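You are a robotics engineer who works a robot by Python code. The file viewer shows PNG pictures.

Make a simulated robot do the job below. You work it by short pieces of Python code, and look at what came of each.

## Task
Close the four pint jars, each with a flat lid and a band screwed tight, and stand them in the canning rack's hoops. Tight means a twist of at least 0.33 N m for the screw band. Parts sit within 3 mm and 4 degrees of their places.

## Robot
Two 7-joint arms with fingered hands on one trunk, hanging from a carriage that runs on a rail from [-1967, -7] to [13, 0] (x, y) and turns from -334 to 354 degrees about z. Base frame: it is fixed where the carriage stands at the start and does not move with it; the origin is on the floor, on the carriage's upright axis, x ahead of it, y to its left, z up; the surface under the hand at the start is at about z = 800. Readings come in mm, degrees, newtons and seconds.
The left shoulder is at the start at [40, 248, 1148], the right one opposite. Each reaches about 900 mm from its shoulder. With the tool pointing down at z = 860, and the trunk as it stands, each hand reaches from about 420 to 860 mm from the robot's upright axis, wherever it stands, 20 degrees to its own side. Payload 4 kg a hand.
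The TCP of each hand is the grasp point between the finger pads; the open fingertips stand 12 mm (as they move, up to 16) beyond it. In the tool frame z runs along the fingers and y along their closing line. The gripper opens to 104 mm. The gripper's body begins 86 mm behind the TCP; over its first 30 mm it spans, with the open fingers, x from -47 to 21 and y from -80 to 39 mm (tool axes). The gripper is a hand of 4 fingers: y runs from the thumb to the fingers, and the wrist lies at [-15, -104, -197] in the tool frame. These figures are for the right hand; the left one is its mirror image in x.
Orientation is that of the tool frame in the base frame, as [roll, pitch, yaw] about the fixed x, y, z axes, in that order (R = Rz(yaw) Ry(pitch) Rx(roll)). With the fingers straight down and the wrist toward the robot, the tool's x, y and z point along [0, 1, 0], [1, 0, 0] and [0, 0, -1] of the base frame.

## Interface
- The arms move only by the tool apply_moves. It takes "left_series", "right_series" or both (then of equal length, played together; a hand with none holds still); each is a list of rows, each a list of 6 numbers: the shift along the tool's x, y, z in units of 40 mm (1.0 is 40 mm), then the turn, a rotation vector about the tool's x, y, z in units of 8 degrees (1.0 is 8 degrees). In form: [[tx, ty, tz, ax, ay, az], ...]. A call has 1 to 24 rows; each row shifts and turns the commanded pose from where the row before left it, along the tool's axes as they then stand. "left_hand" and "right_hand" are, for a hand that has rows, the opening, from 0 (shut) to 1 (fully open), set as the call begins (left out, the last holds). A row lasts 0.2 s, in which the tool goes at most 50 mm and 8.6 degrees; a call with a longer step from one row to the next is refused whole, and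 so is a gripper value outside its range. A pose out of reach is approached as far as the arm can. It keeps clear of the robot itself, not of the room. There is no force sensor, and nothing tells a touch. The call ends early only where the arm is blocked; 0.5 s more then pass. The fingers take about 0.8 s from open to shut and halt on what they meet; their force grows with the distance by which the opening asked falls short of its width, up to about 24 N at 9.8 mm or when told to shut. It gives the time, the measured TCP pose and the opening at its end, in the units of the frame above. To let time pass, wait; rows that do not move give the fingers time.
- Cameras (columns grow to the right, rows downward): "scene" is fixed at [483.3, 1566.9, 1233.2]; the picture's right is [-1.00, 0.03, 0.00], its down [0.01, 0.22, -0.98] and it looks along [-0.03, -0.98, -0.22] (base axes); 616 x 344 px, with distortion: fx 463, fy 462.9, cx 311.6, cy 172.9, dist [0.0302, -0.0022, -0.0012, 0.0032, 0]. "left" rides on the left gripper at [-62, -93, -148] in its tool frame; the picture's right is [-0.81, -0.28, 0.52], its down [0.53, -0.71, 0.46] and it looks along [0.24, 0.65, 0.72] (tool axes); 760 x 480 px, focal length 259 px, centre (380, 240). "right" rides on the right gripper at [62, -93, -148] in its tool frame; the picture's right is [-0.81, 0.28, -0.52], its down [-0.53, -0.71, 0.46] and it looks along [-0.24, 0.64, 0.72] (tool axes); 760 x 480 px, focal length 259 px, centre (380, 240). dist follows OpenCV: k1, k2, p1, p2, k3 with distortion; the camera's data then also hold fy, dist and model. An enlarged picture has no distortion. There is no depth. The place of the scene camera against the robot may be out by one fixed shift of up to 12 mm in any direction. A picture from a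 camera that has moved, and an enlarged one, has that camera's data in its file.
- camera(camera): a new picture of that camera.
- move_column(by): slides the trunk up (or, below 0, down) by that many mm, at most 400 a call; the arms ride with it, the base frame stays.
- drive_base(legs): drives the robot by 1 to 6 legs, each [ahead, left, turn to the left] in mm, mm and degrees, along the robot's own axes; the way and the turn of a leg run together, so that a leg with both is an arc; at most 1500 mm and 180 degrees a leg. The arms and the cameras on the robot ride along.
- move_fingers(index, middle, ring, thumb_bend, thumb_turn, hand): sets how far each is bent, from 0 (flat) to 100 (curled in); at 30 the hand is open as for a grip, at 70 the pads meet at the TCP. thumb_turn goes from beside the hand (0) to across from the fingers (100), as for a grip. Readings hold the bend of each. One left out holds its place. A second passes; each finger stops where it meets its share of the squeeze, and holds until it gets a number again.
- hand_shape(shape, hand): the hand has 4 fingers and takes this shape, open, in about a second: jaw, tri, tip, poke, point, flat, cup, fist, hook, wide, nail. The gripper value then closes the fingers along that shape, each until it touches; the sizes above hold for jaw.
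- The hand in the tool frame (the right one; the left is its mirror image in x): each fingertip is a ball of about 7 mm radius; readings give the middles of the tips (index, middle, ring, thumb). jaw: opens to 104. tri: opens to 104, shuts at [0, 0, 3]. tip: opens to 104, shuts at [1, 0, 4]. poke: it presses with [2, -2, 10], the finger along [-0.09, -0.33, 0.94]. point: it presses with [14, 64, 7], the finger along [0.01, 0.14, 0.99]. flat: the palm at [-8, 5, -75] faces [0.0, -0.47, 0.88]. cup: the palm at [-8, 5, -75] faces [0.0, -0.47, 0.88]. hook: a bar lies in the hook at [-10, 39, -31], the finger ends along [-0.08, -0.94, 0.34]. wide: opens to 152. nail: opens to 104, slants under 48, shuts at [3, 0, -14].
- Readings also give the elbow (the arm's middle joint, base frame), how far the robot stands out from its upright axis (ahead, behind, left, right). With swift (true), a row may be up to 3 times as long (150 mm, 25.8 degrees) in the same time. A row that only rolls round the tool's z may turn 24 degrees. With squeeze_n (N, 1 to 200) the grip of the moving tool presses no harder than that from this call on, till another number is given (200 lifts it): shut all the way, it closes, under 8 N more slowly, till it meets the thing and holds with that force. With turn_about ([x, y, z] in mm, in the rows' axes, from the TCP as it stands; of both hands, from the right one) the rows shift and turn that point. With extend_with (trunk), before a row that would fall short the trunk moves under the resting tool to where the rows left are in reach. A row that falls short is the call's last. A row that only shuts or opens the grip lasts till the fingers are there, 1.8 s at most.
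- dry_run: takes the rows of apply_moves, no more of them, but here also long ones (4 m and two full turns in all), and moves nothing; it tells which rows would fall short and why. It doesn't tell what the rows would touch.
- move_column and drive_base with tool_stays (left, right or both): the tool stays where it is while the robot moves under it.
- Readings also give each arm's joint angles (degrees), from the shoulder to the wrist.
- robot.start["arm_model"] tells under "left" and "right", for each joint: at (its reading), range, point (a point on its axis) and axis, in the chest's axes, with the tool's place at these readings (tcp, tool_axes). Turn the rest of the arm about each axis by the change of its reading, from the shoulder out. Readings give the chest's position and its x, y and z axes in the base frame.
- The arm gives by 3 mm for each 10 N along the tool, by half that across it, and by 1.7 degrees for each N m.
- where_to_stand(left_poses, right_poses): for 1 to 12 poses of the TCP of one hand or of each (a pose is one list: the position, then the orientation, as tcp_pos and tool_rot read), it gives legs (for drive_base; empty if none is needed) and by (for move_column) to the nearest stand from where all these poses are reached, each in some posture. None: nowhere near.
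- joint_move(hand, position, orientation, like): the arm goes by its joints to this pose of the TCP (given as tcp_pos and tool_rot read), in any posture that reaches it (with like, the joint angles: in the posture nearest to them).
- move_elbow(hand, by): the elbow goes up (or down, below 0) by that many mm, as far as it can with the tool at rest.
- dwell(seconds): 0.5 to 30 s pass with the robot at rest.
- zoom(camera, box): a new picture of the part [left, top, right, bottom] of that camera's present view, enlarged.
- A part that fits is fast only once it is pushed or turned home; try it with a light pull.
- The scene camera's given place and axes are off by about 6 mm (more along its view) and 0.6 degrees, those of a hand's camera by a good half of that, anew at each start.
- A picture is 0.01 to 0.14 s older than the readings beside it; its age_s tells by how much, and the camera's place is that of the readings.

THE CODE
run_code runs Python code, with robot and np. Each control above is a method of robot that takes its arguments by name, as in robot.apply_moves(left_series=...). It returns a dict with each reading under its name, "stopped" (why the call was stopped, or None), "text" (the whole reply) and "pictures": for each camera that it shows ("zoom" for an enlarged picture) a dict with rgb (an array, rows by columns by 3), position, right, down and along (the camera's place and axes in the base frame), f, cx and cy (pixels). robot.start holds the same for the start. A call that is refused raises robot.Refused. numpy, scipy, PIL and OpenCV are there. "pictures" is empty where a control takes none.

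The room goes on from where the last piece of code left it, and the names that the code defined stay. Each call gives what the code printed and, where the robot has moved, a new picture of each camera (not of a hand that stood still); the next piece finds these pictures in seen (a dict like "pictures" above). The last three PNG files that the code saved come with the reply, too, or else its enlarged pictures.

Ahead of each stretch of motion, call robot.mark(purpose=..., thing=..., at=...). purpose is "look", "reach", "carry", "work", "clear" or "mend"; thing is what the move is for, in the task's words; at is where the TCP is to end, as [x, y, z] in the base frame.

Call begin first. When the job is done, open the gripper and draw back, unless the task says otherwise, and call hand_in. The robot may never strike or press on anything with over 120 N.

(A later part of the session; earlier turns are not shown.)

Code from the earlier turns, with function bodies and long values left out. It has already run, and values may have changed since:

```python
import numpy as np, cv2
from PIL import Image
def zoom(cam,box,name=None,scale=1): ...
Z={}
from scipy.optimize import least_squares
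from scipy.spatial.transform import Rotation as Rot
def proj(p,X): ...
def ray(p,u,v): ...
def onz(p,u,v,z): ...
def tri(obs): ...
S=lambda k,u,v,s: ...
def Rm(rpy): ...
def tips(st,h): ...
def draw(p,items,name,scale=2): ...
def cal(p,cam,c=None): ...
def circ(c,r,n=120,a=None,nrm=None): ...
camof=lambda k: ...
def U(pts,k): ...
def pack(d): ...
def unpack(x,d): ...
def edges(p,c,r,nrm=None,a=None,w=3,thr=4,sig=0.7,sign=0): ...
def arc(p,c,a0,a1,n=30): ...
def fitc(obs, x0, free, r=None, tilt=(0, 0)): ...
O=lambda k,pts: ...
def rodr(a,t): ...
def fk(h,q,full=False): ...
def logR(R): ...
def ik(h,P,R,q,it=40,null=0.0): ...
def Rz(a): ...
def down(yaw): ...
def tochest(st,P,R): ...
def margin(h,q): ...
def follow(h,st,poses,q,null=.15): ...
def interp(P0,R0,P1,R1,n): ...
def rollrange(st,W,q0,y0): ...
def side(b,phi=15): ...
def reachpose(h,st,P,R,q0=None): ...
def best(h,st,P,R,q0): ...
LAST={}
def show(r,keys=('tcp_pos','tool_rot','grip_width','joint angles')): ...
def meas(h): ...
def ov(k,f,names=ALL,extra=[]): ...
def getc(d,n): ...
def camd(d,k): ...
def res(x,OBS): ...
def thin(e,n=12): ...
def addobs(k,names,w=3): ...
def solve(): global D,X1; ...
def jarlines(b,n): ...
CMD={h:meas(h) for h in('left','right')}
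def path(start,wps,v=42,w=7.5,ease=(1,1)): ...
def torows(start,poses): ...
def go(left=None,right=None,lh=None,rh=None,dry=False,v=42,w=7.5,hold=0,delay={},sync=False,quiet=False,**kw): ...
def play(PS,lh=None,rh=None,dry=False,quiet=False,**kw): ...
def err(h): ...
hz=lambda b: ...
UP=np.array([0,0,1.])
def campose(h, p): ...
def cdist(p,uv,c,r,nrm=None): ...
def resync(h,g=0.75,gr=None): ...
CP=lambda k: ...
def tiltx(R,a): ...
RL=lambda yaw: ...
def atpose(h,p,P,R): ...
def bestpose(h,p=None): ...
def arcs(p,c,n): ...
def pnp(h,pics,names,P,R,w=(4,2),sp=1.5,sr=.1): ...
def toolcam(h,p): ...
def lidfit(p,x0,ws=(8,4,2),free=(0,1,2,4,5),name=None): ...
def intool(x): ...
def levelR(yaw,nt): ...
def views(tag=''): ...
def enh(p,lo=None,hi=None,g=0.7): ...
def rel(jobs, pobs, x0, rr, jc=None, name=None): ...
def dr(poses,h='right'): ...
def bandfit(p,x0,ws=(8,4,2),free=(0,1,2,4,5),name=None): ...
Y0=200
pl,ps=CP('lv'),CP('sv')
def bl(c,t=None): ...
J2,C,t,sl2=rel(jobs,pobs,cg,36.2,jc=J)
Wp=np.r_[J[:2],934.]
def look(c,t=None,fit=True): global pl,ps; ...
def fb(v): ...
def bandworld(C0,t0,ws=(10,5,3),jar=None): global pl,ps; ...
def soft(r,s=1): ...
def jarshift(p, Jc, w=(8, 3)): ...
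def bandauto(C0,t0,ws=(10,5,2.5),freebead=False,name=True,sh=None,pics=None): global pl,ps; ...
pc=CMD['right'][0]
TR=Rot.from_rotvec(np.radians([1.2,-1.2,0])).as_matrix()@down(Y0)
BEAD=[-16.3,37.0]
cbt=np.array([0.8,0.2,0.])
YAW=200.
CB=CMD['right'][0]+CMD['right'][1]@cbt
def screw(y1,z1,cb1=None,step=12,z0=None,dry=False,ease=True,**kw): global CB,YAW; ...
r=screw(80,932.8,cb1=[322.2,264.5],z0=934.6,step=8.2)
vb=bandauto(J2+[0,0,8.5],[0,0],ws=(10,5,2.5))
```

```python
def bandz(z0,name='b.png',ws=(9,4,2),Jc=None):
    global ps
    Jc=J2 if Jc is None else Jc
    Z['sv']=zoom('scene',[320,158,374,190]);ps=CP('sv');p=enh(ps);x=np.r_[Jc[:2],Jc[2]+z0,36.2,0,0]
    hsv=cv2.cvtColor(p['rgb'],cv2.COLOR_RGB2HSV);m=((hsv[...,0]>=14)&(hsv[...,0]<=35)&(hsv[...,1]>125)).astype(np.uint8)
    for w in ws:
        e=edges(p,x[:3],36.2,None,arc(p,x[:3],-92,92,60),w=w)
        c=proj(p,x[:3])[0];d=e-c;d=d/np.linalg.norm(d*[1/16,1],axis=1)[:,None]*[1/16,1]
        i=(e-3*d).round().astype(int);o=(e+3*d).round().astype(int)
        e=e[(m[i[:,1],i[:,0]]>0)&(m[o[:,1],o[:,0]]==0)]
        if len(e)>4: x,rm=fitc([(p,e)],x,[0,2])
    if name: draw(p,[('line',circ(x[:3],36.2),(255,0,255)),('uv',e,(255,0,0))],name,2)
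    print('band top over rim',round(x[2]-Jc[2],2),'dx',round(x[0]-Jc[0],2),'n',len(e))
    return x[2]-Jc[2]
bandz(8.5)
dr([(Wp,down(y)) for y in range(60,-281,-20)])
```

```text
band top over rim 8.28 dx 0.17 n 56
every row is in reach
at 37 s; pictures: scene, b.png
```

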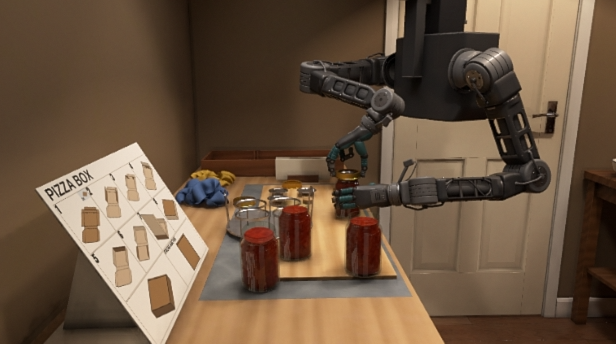

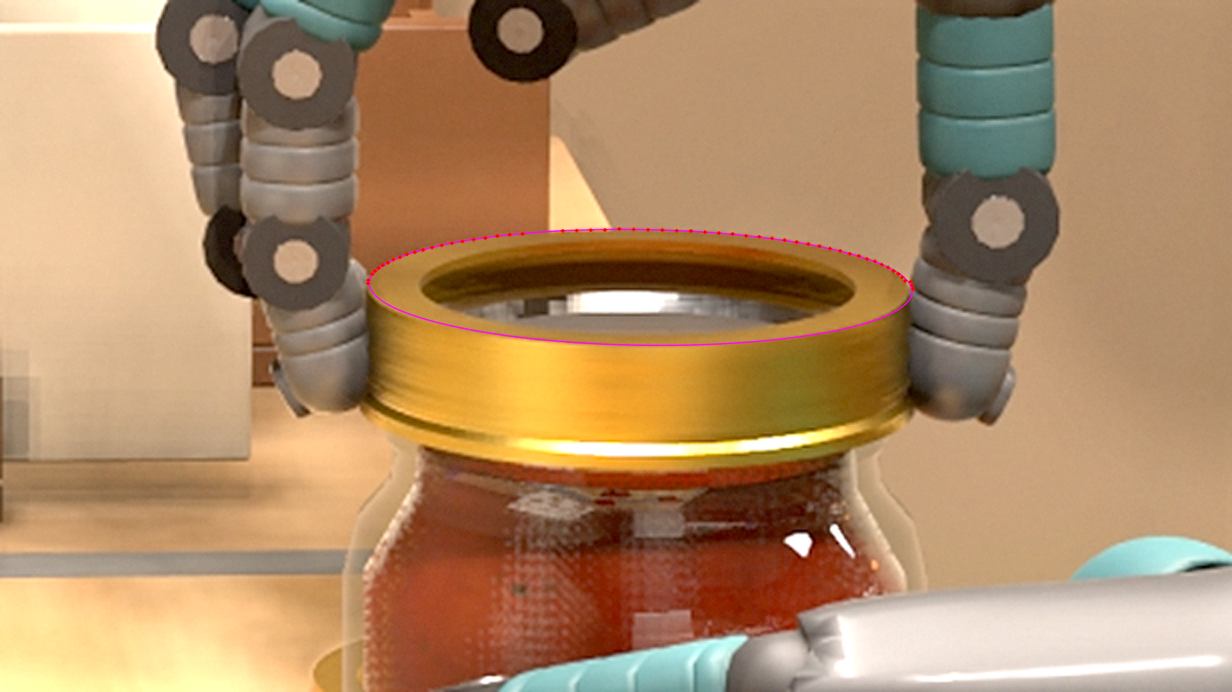

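```python
def jartex(): return zoom('left',[330,235,450,345])
JT=[jartex()]
r=screw(-70,930.9,z0=933.5,step=8.3)
JT.append(jartex());print(r['left_fingertips'])
bandz(5.6)
Image.fromarray(np.hstack([enh(JT[-2])['rgb'],enh(JT[-1])['rgb']])).save('a.png')
```

```text
t 41.6 stopped None chest [0.8, 0.3, 1220.4] [-4.5, -2.4, 24.5]
  left [322.4, 262.1, 873.7] [178.9, 75.1, 118.9] 68.7 [-25.7, 12.6, -0.1, 119.1, 80.7, -43.0, 8.1]
  right [320.7, 266.4, 932.8] [179.8, 0.1, -69.9] 66.7 [79.7, -2.4, -91.1, 66.6, -63.4, 95.6, 74.4]
  err right [-1.4  1.1  1.9] [0.03 0.22 0.1 ]
  elbow [410.6, -36.8, 1160.2] tips [[7.5, 40.3, 5.0], [-9.6, 39.5, 4.6], [-24.4, -3.8, -65.3], [0.2, -41.5, 3.2]] left (array([-0.4, -0.8, -0.1]), array([ 0.01, -0.23, -0.06]))
[[-6.2, 42.5, 4.8], [10.7, 44.1, 3.6], [28.5, 43.0, -0.3], [0.3, -43.9, 3.4]]
band top over rim 5.56 dx 0.12 n 46
at 42 s; pictures: scene, right, b.png, a.png
```

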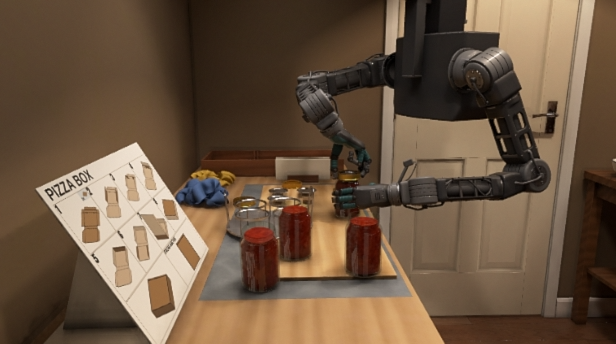

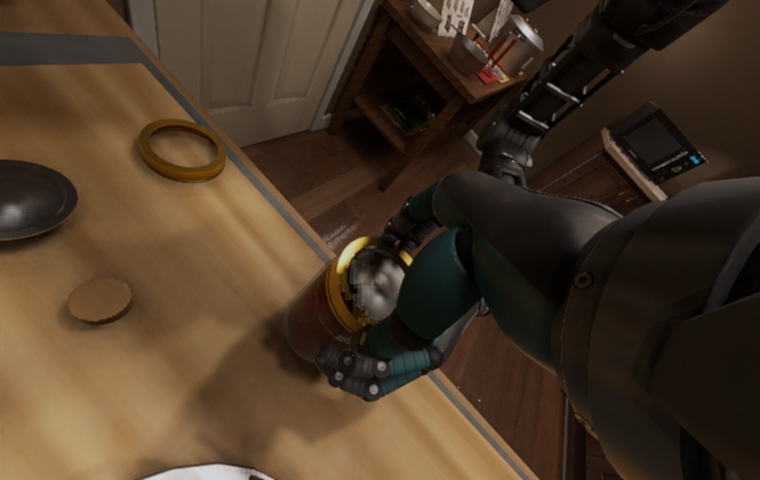

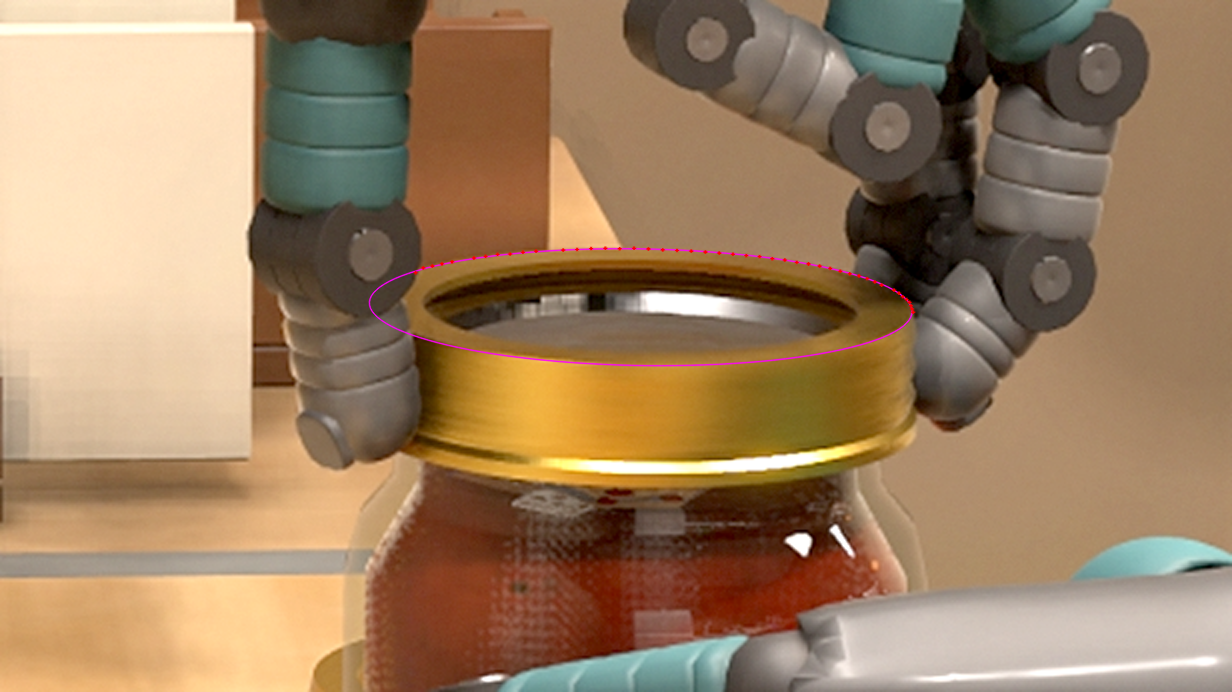

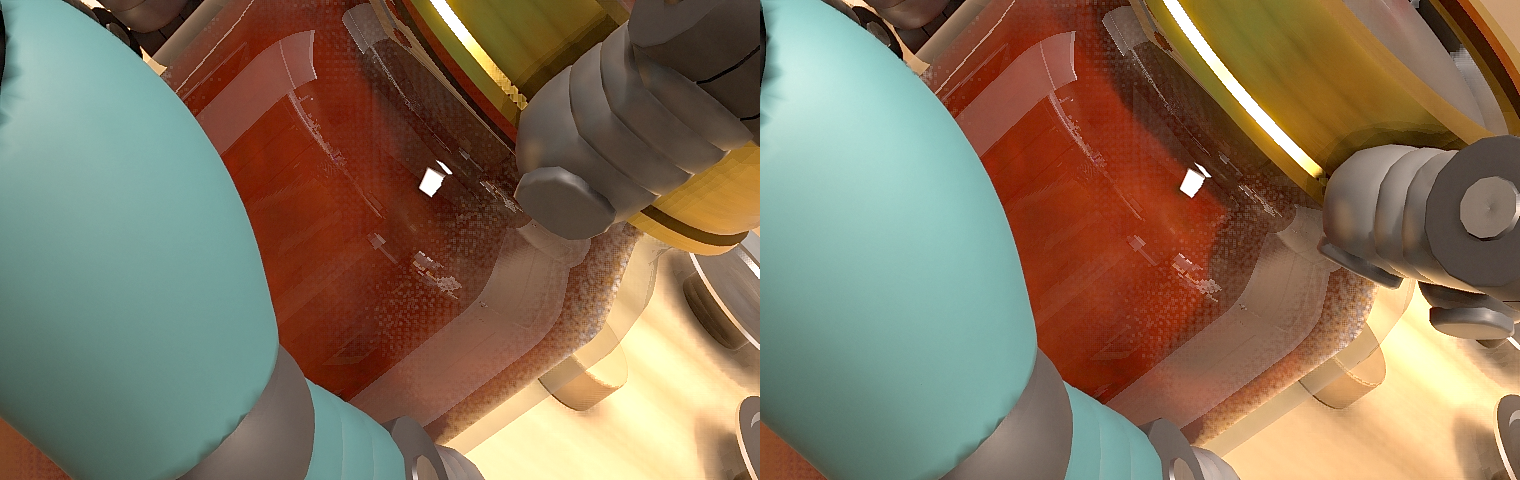

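```python
r=screw(-135,930.0,z0=931.2,step=8.3)
print(r['left_fingertips'])
bandz(4.5)
```

```text
t 43.9 stopped None chest [0.7, -0.0, 1220.3] [-4.5, -2.3, 24.5]
  left [322.1, 262.1, 873.6] [178.9, 75.0, 118.9] 68.7 [-25.7, 12.7, -0.1, 119.2, 80.7, -43.0, 8.0]
  right [322.3, 266.1, 929.3] [179.6, 0.0, -134.8] 65.1 [80.8, 18.8, -93.8, 95.9, -75.7, 53.8, 138.7]
  err right [-0.6  1.2 -0.7] [0.28 0.28 0.2 ]
  elbow [457.5, -144.8, 1167.5] tips [[9.3, 41.2, 3.5], [-9.6, 39.5, 4.6], [-24.4, -3.8, -65.3], [-0.8, -40.9, 3.1]] left (array([-0.7, -0.8, -0.2]), array([ 0.1 , -0.18, -0.06]))
[[-6.2, 42.5, 4.8], [10.7, 44.1, 3.6], [26.9, 43.1, 1.0], [0.3, -43.9, 3.4]]
band top over rim 4.49 dx -0.02 n 46
at 44 s; pictures: scene, right, b.png
```

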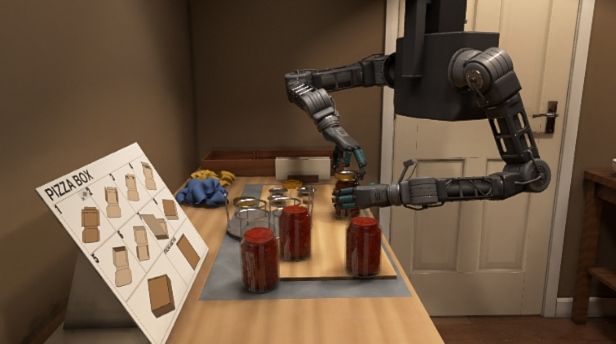

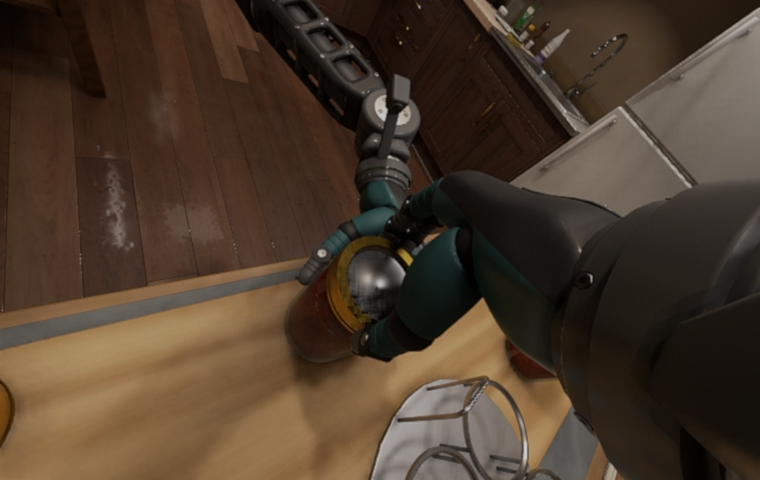

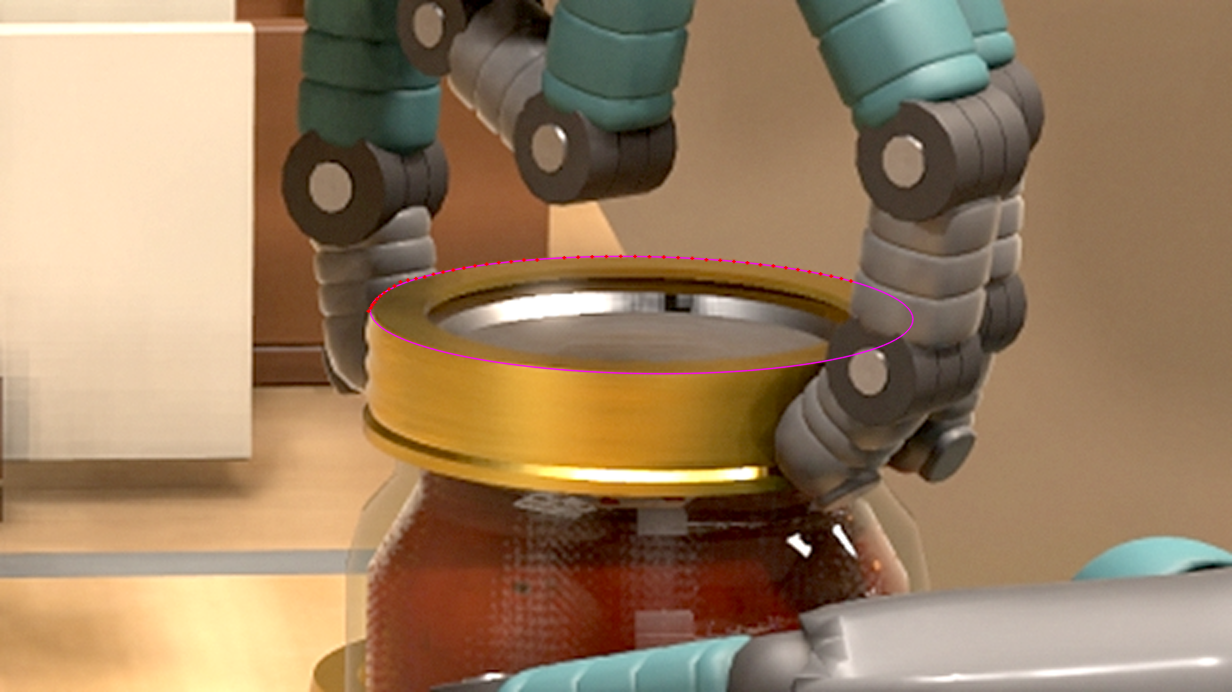

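```python
r=screw(-170,929.4,step=8.3)
print(r['left_fingertips'])
bandz(3.9)
```

```text
t 46.3 stopped None chest [0.7, 0.2, 1216.6] [-4.5, -2.3, 24.5]
  left [322.2, 262.6, 874.5] [179.3, 75.0, 119.2] 68.6 [-25.7, 12.8, 0.0, 119.7, 80.3, -43.1, 8.8]
  right [323.4, 264.1, 931.4] [179.6, 0.1, -169.8] 65.2 [36.9, 10.6, -52.4, 109.9, -134.1, 83.2, 172.5]
  err right [ 0.4 -0.3  2. ] [ 0.41 -0.03  0.2 ]
  elbow [346.0, -152.8, 969.3] tips [[7.9, 41.7, 4.4], [-10.8, 40.3, 3.9], [-24.4, -3.8, -65.3], [1.4, -40.2, 3.2]] left (array([-0.6, -0.3,  0.7]), array([ 0.05, -0.09, -0.14]))
[[-6.0, 41.5, 4.3], [11.0, 42.4, 4.0], [26.9, 43.1, 1.0], [0.7, -43.8, 2.6]]
band top over rim 3.82 dx -0.85 n 32
at 46 s; pictures: scene, right, b.png
```

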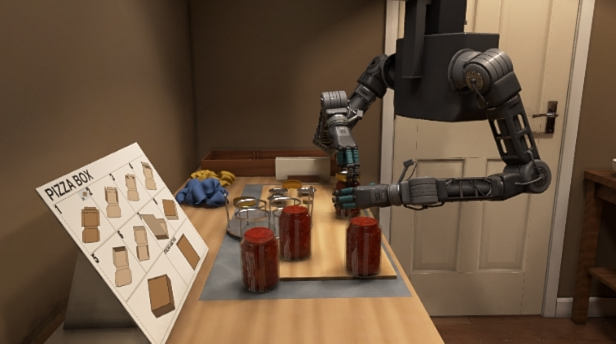

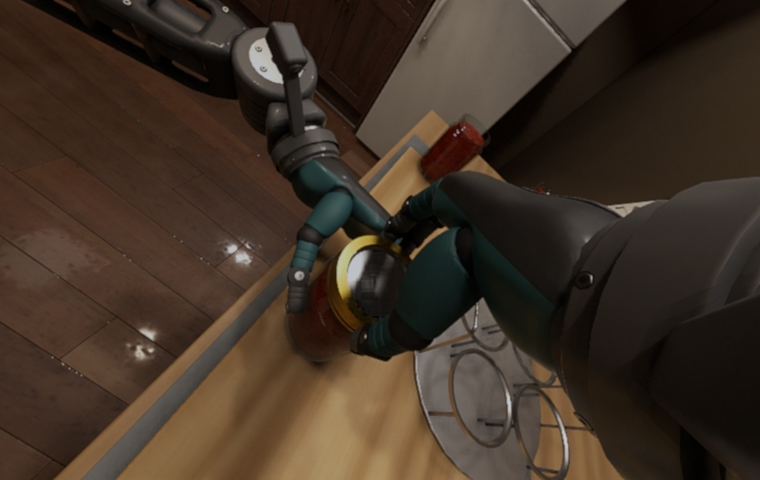

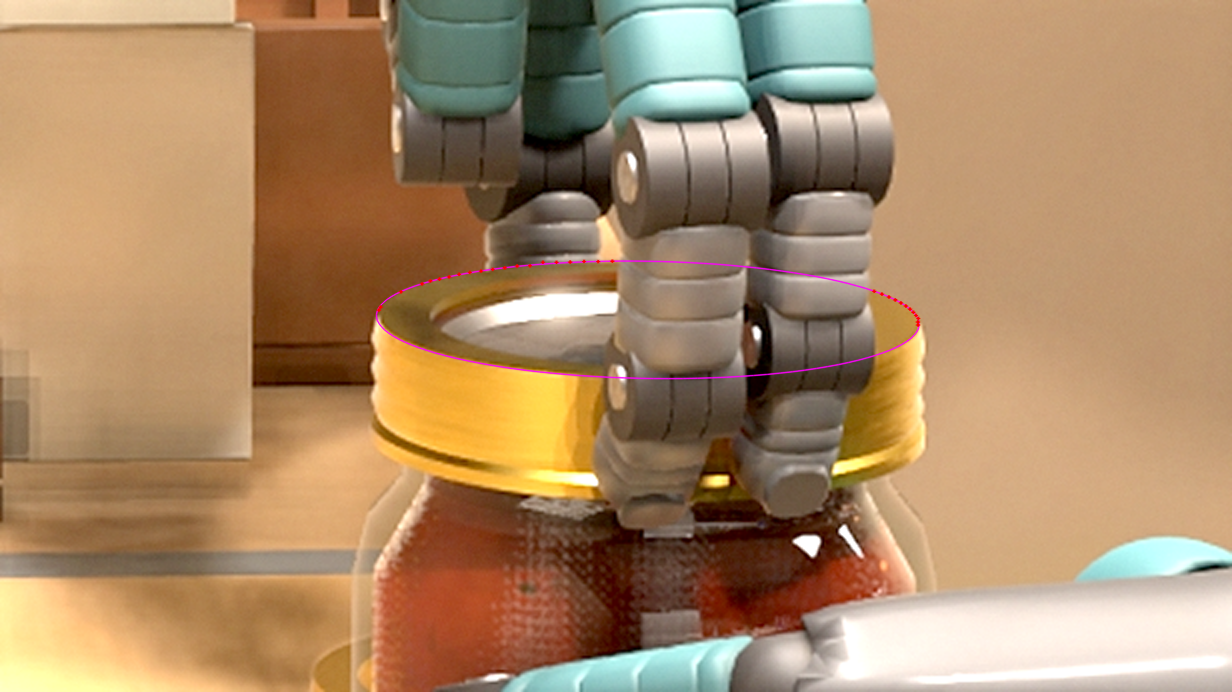

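```python
def rollposes(y0,y1,step=20):
    n=int(np.ceil(abs(y1-y0)/step))+2;k=np.arange(n);sp=np.minimum.reduce([np.ones(n),(k+1)/3.,(n-k)/2.5]);s=np.cumsum(sp)/sp.sum()
    return [(CMD['right'][0].copy(),down(y0+(y1-y0)*u)) for u in s]
ps_=rollposes(-170,178)
play({'right':ps_},dry=True);print(np.round(torows(CMD['right'],ps_),2)[:,5])
robot.mark(purpose='work',thing='screw band',at=list(map(float,CMD['right'][0])))
go(right=[CMD['right']],rh=1.0,quiet=True)
r=play({'right':ps_});YAW=178;print(r['right_elbow'])
bandz(3.8)
Z['rt2']=zoom('right',[320,215,440,365]);print(bandfit(Z['rt2'],np.array([0,0,4,36.2,0,0]),free=(0,1,2),name='c.png'))
```

```text
right 20 rows: every row is in reach
right fingertips at the last pose, as now bent (base frame): [[316.0, 306.0, 926.0], [334.0, 304.0, 926.0], [347.0, 260.0, 996.0], [320.0, 224.0, 927.0]]
[-0.8  -1.59 -2.39 -2.39 -2.39 -2.39 -2.39 -2.39 -2.39 -2.39 -2.39 -2.39 -2.39 -2.39 -2.39 -2.39 -2.39 -2.39 -1.91 -0.96]
t 51.9 stopped None chest [0.2, -0.4, 1219.6] [-4.5, -2.4, 24.5]
  left [322.2, 262.4, 874.3] [179.2, 75.0, 119.2] 68.6 [-25.7, 12.8, -0.1, 119.4, 80.6, -42.8, 8.3]
  right [321.4, 265.0, 930.5] [179.8, 0.3, 178.2] 103.0 [95.6, 19.4, -109.6, 112.8, -118.8, 41.6, -135.2]
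  err right [-1.6  0.6  1.1] [ 0.19 -0.31  0.2 ]
[460.5, -150.3, 1238.0]
band top over rim 3.83 dx -0.65 n 41
[ 1.17  1.17  5.26 36.2   0.    0.  ]
at 52 s; pictures: scene, right, b.png, c.png
```

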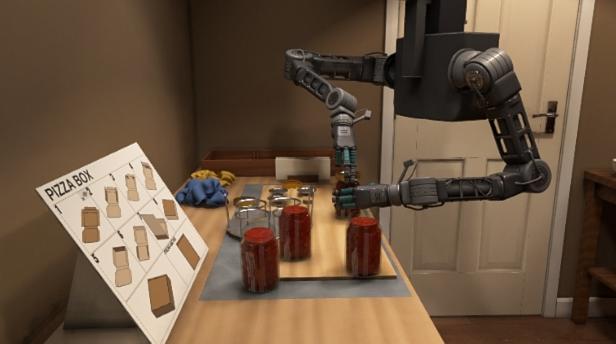

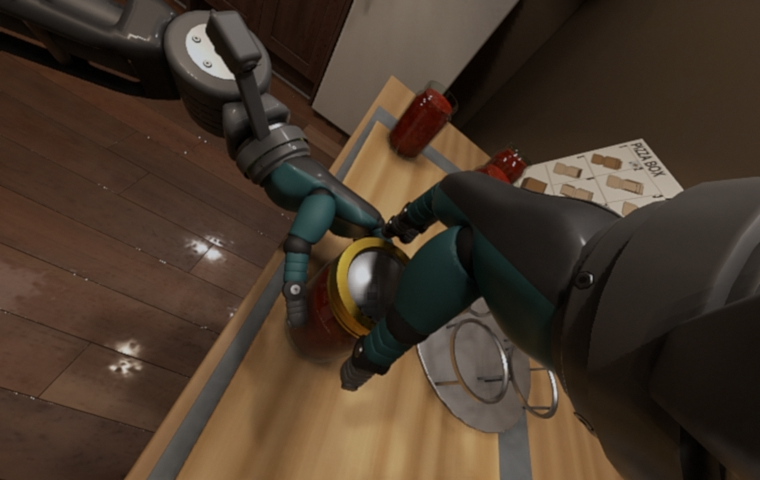

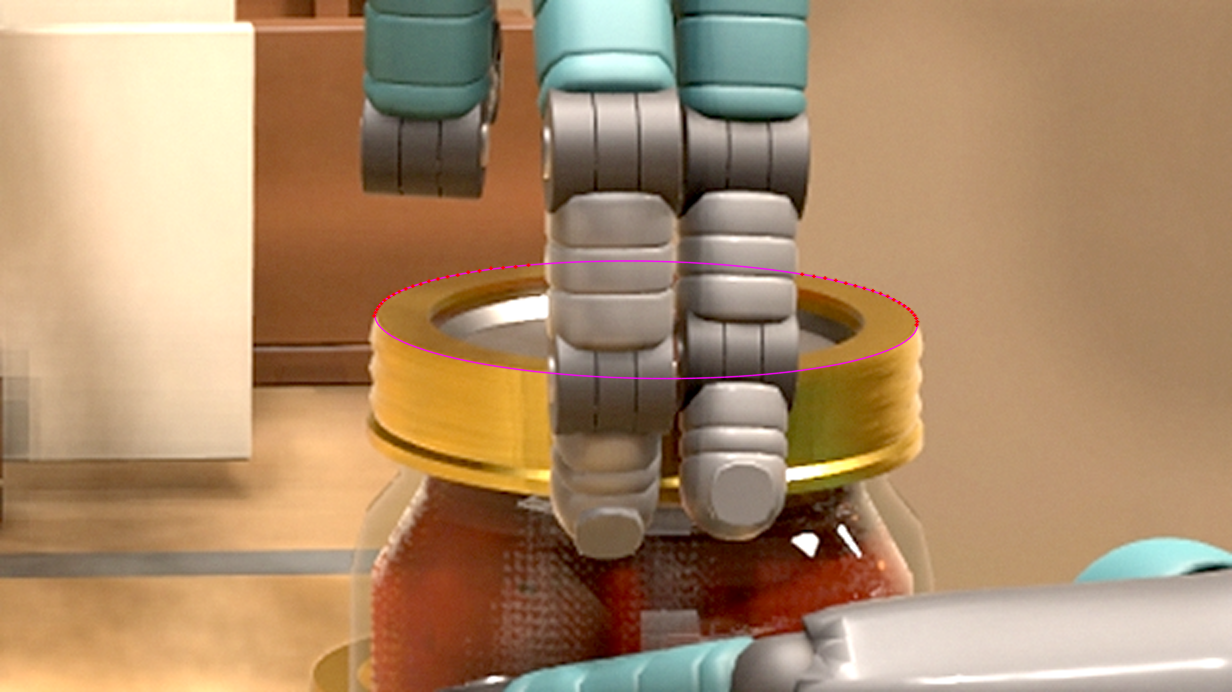

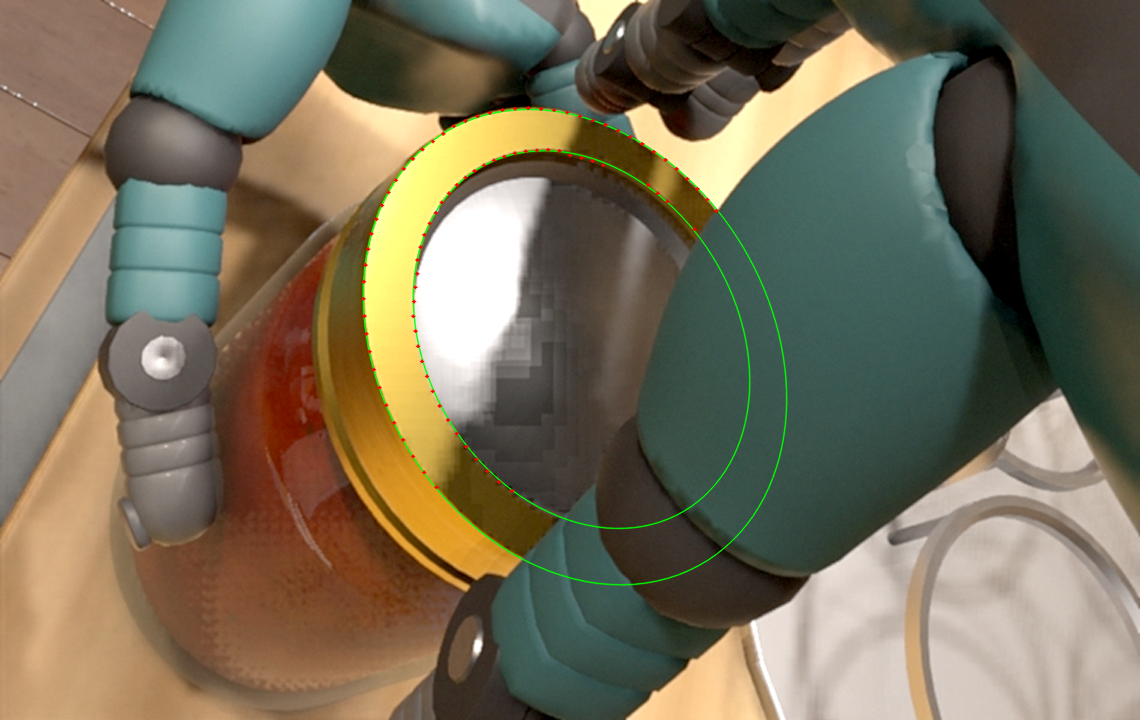

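```python
CB=np.r_[321.9,264.6,929.4];cbt=np.array([0.6,0.0,0.])
go(right=[(CB-down(178)@cbt,down(178))],rh=0.0,squeeze_n=200,hold=4,quiet=True);print(LAST['right_fingertips'],err('right'),LAST['right_grip_width'])
def spot(name='a.png'):
    p=zoom('scene',[332,176,364,194]);return p
SP=[spot()]
r=screw(133,928.8,step=8.3)
print(r['left_fingertips'])
bandz(3.1);SP.append(spot())
Image.fromarray(np.hstack([enh(SP[-2],g=.6)['rgb'],enh(SP[-1],g=.6)['rgb']])).save('a.png')
```

```text
[[8.3, 45.4, 7.1], [-9.2, 40.6, 3.3], [-24.3, -5.3, -65.5], [0.2, -41.6, 2.3]] (array([-1.4,  0.1,  1.5]), array([ 0.1, -0.1,  0.1])) 70.5
t 56.5 stopped None chest [0.4, -0.2, 1219.7] [-4.5, -2.4, 24.5]
  left [322.6, 263.1, 874.6] [179.4, 75.1, 119.3] 68.5 [-25.6, 12.9, -0.1, 119.3, 80.6, -43.0, 8.5]
  right [322.3, 265.0, 930.5] [179.8, -0.2, 133.3] 70.2 [89.7, 11.0, -104.5, 114.7, -134.7, 77.0, -85.0]
  err right [-0.   0.8  1.7] [ 0.28 -0.01  0.3 ]
  elbow [450.6, -102.5, 1213.1] tips [[8.3, 45.4, 7.1], [-9.2, 40.6, 3.3], [-24.8, -5.1, -66.4], [-1.2, -40.9, 3.7]] left (array([-0.2,  0.2,  0.8]), array([-0.05, -0.12, -0.14]))
[[-6.0, 41.5, 4.3], [11.3, 42.7, 4.0], [26.9, 43.1, 1.0], [0.4, -42.7, 2.8]]
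band top over rim 3.07 dx -0.21 n 44
at 57 s; pictures: scene, right, b.png, a.png
```

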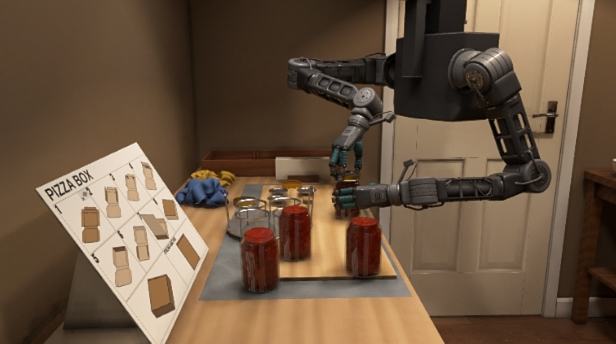

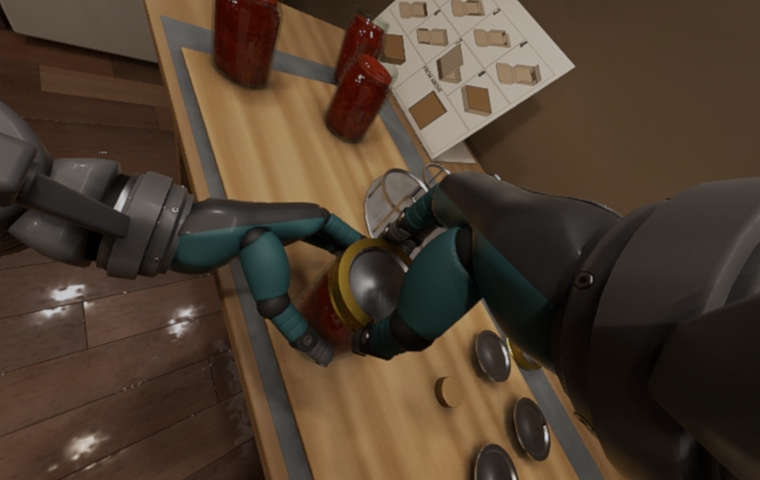

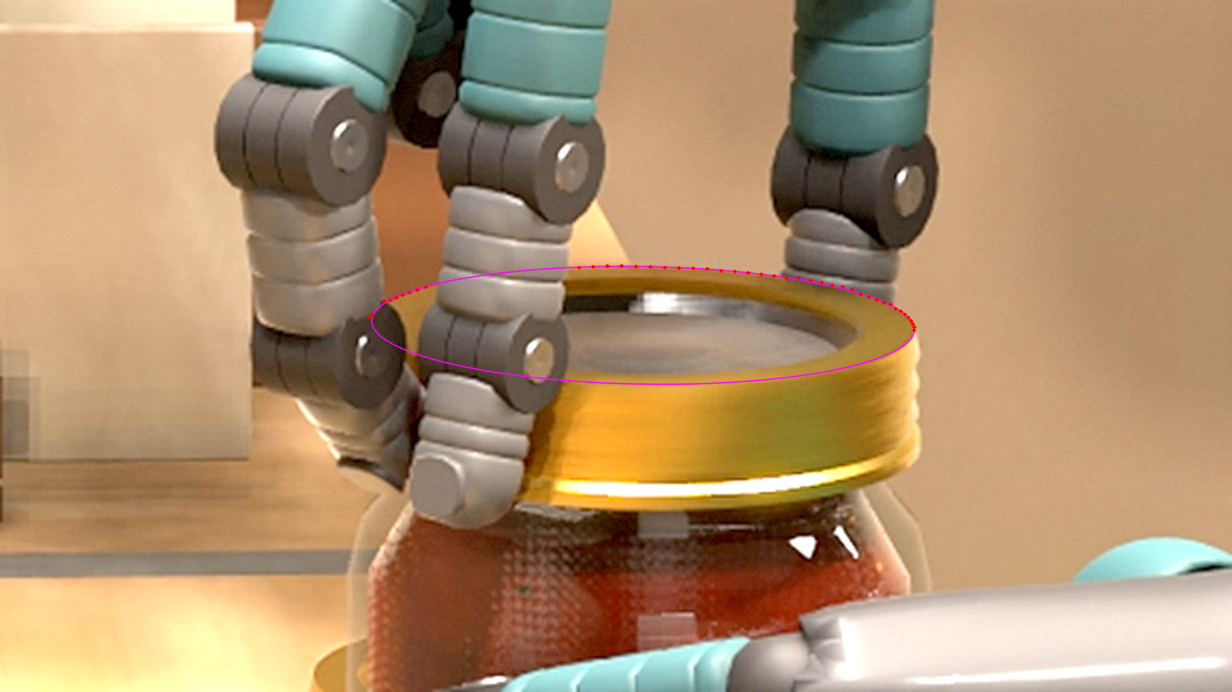

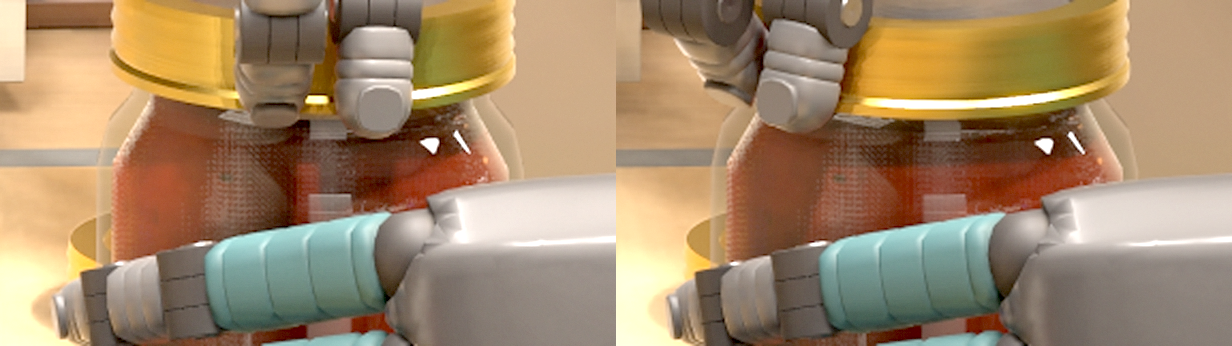

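```python
r=screw(95,928.5,step=8.3)
print(r['left_fingertips'])
bandz(2.5);SP.append(spot())
Image.fromarray(np.hstack([enh(SP[-2],g=.6)['rgb'],enh(SP[-1],g=.6)['rgb']])).save('a.png')
```

```text
t 58.3 stopped None chest [0.4, -0.2, 1219.6] [-4.5, -2.4, 24.5]
  left [322.7, 262.8, 874.5] [179.0, 75.1, 119.0] 68.6 [-25.6, 12.9, -0.1, 119.3, 80.6, -43.0, 8.4]
  right [320.4, 264.7, 929.5] [179.7, -0.2, 95.2] 69.3 [85.3, -0.5, -100.8, 104.3, -127.7, 102.6, -55.4]
  err right [-1.6  0.7  1. ] [ 0.23 -0.28  0.2 ]
  elbow [420.7, -42.5, 1187.1] tips [[8.3, 45.4, 7.1], [-9.2, 40.6, 3.3], [-25.1, -3.1, -66.6], [1.0, -40.7, 2.4]] left (array([-0.1, -0.1,  0.7]), array([ 0.  , -0.21, -0.05]))
[[-6.2, 41.7, 4.3], [11.3, 42.7, 4.0], [27.0, 44.3, 1.7], [0.4, -42.7, 2.8]]
band top over rim 2.17 dx -0.18 n 48
at 58 s; pictures: scene, right, b.png, a.png
```

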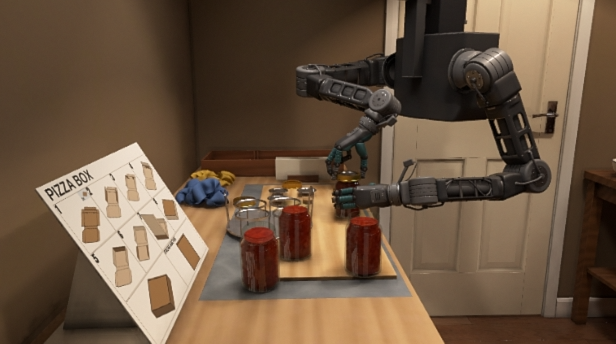

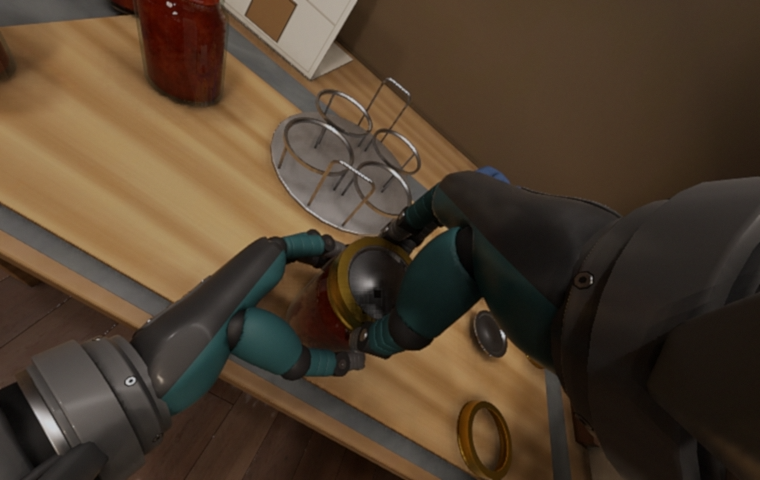

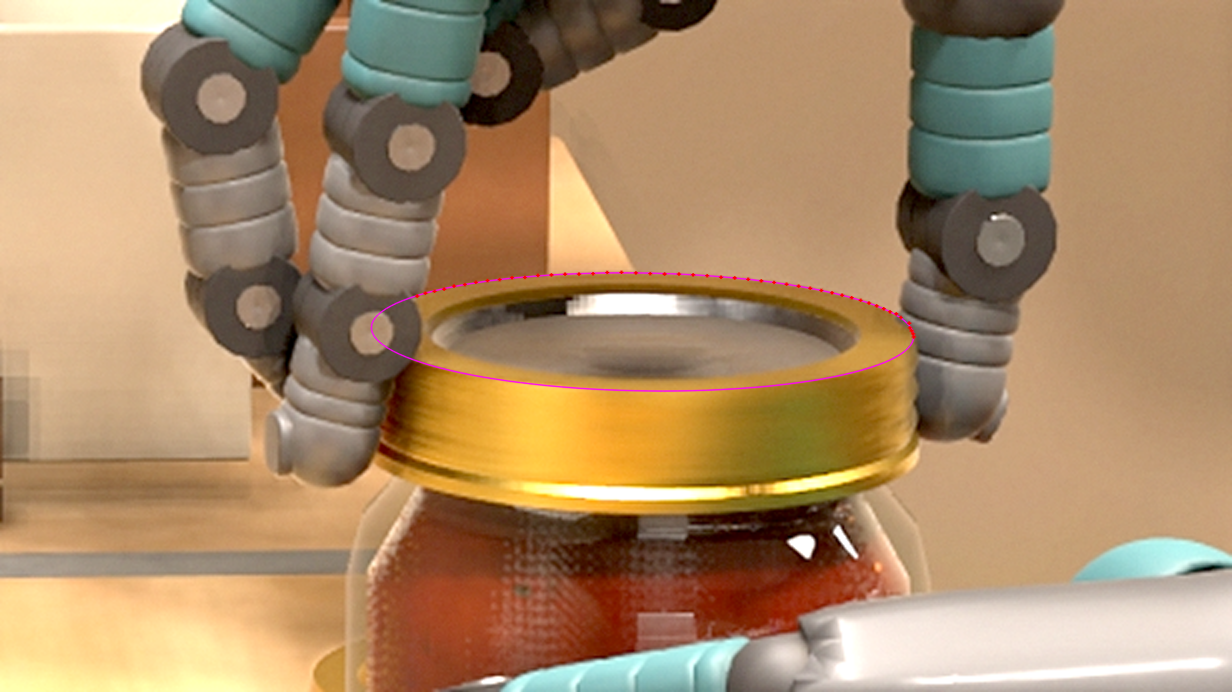

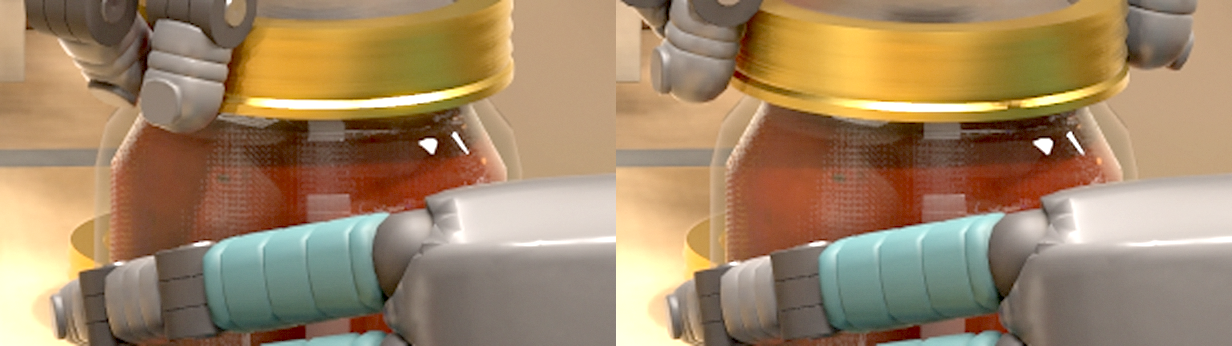

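```python
r=screw(68,928.3,step=7)
print(r['left_fingertips'])
bandz(2.0);SP.append(spot())
Image.fromarray(np.hstack([enh(SP[-2],g=.6)['rgb'],enh(SP[-1],g=.6)['rgb']])).save('a.png')
```

```text
t 60.0 stopped None chest [1.4, -0.1, 1218.1] [-4.5, -2.4, 24.5]
  left [323.8, 263.0, 872.9] [179.9, 75.1, 119.2] 67.2 [-25.1, 13.2, -0.2, 119.1, 80.8, -43.5, 8.7]
  right [319.5, 264.2, 929.5] [179.8, 0.2, 69.2] 67.5 [80.8, -7.1, -97.1, 92.9, -120.9, 115.4, -37.4]
  err right [-2.2  0.2  1.2] [-0.26 -0.11  1.2 ]
  elbow [398.4, -12.6, 1161.0] tips [[6.9, 42.5, 7.0], [-7.7, 40.3, 4.2], [-25.1, -3.1, -66.6], [-3.1, -39.5, 3.1]] left (array([ 1. ,  0.1, -0.9]), array([-0.11, -0.  , -0.72]))
[[-6.2, 41.7, 4.3], [11.3, 42.7, 4.0], [27.1, 44.6, 1.5], [0.0, -40.9, 3.3]]
band top over rim 1.73 dx 0.34 n 53
at 60 s; pictures: scene, right, b.png, a.png
```

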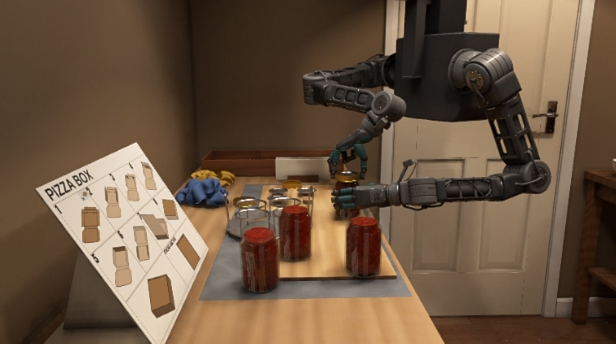

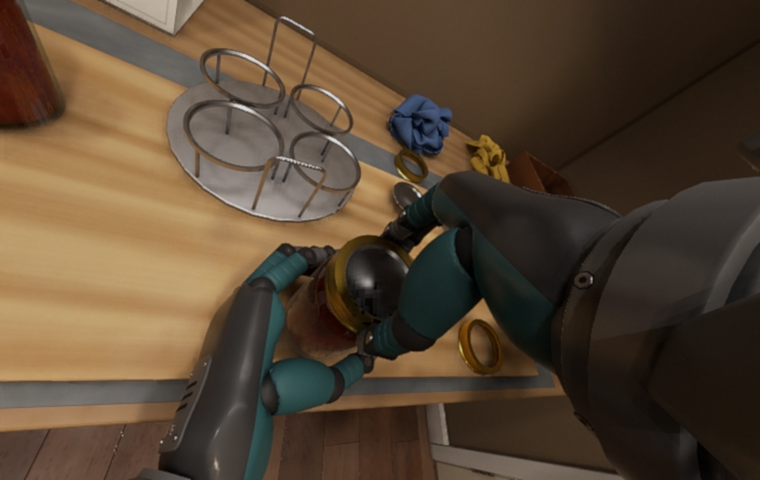

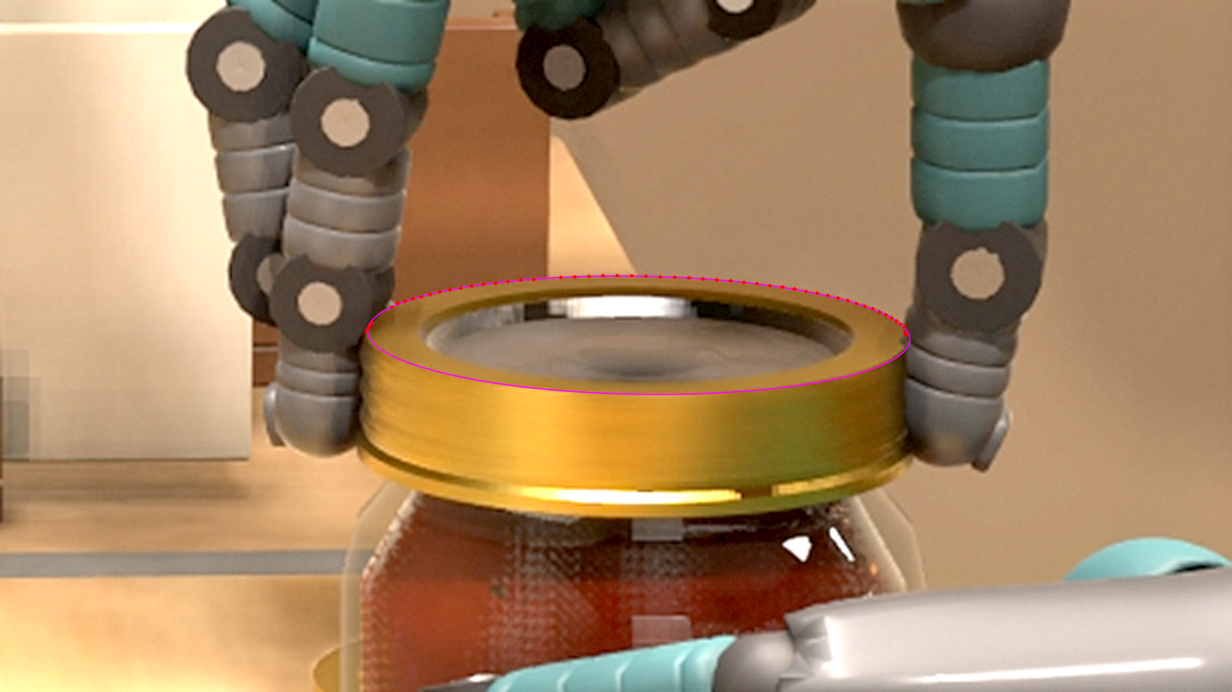

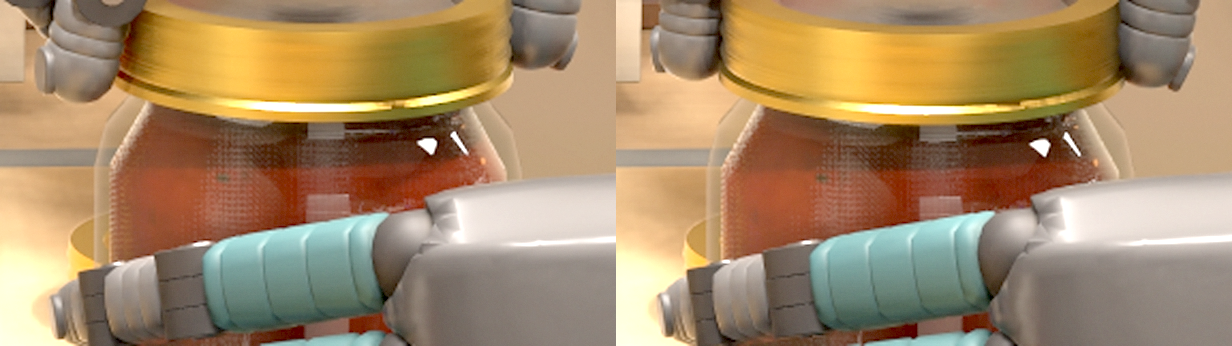

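```python
r=screw(61,928.3,step=5,ease=False)
print(r['left_fingertips'])
bandz(1.7);SP.append(spot())
Image.fromarray(np.hstack([enh(SP[-2],g=.6)['rgb'],enh(SP[-1],g=.6)['rgb']])).save('a.png')
```

```text
t 60.9 stopped None chest [1.5, -0.2, 1218.5] [-4.5, -2.4, 24.5]
  left [323.6, 263.7, 874.2] [-179.6, 75.2, 119.7] 64.2 [-24.9, 13.2, -0.2, 119.0, 80.7, -43.5, 9.0]
  right [317.5, 263.2, 930.3] [-179.9, 0.1, 62.0] 62.7 [83.1, -8.7, -98.5, 90.1, -114.7, 115.3, -30.4]
  err right [-4.1 -0.9  2. ] [-0.04  0.14  1.  ]
  elbow [391.1, -6.6, 1174.2] tips [[6.7, 43.9, 6.1], [-9.8, 37.8, 4.1], [-25.1, -3.1, -66.6], [0.1, -37.6, 3.5]] left (array([0.8, 0.8, 0.4]), array([-0.26,  0.06, -0.71]))
[[-4.9, 44.2, 3.8], [11.1, 44.5, 3.8], [28.0, 44.5, -0.6], [-2.2, -38.4, 3.3]]
band top over rim 2.91 dx 2.39 n 47
at 61 s; pictures: scene, right, left, b.png, a.png
```

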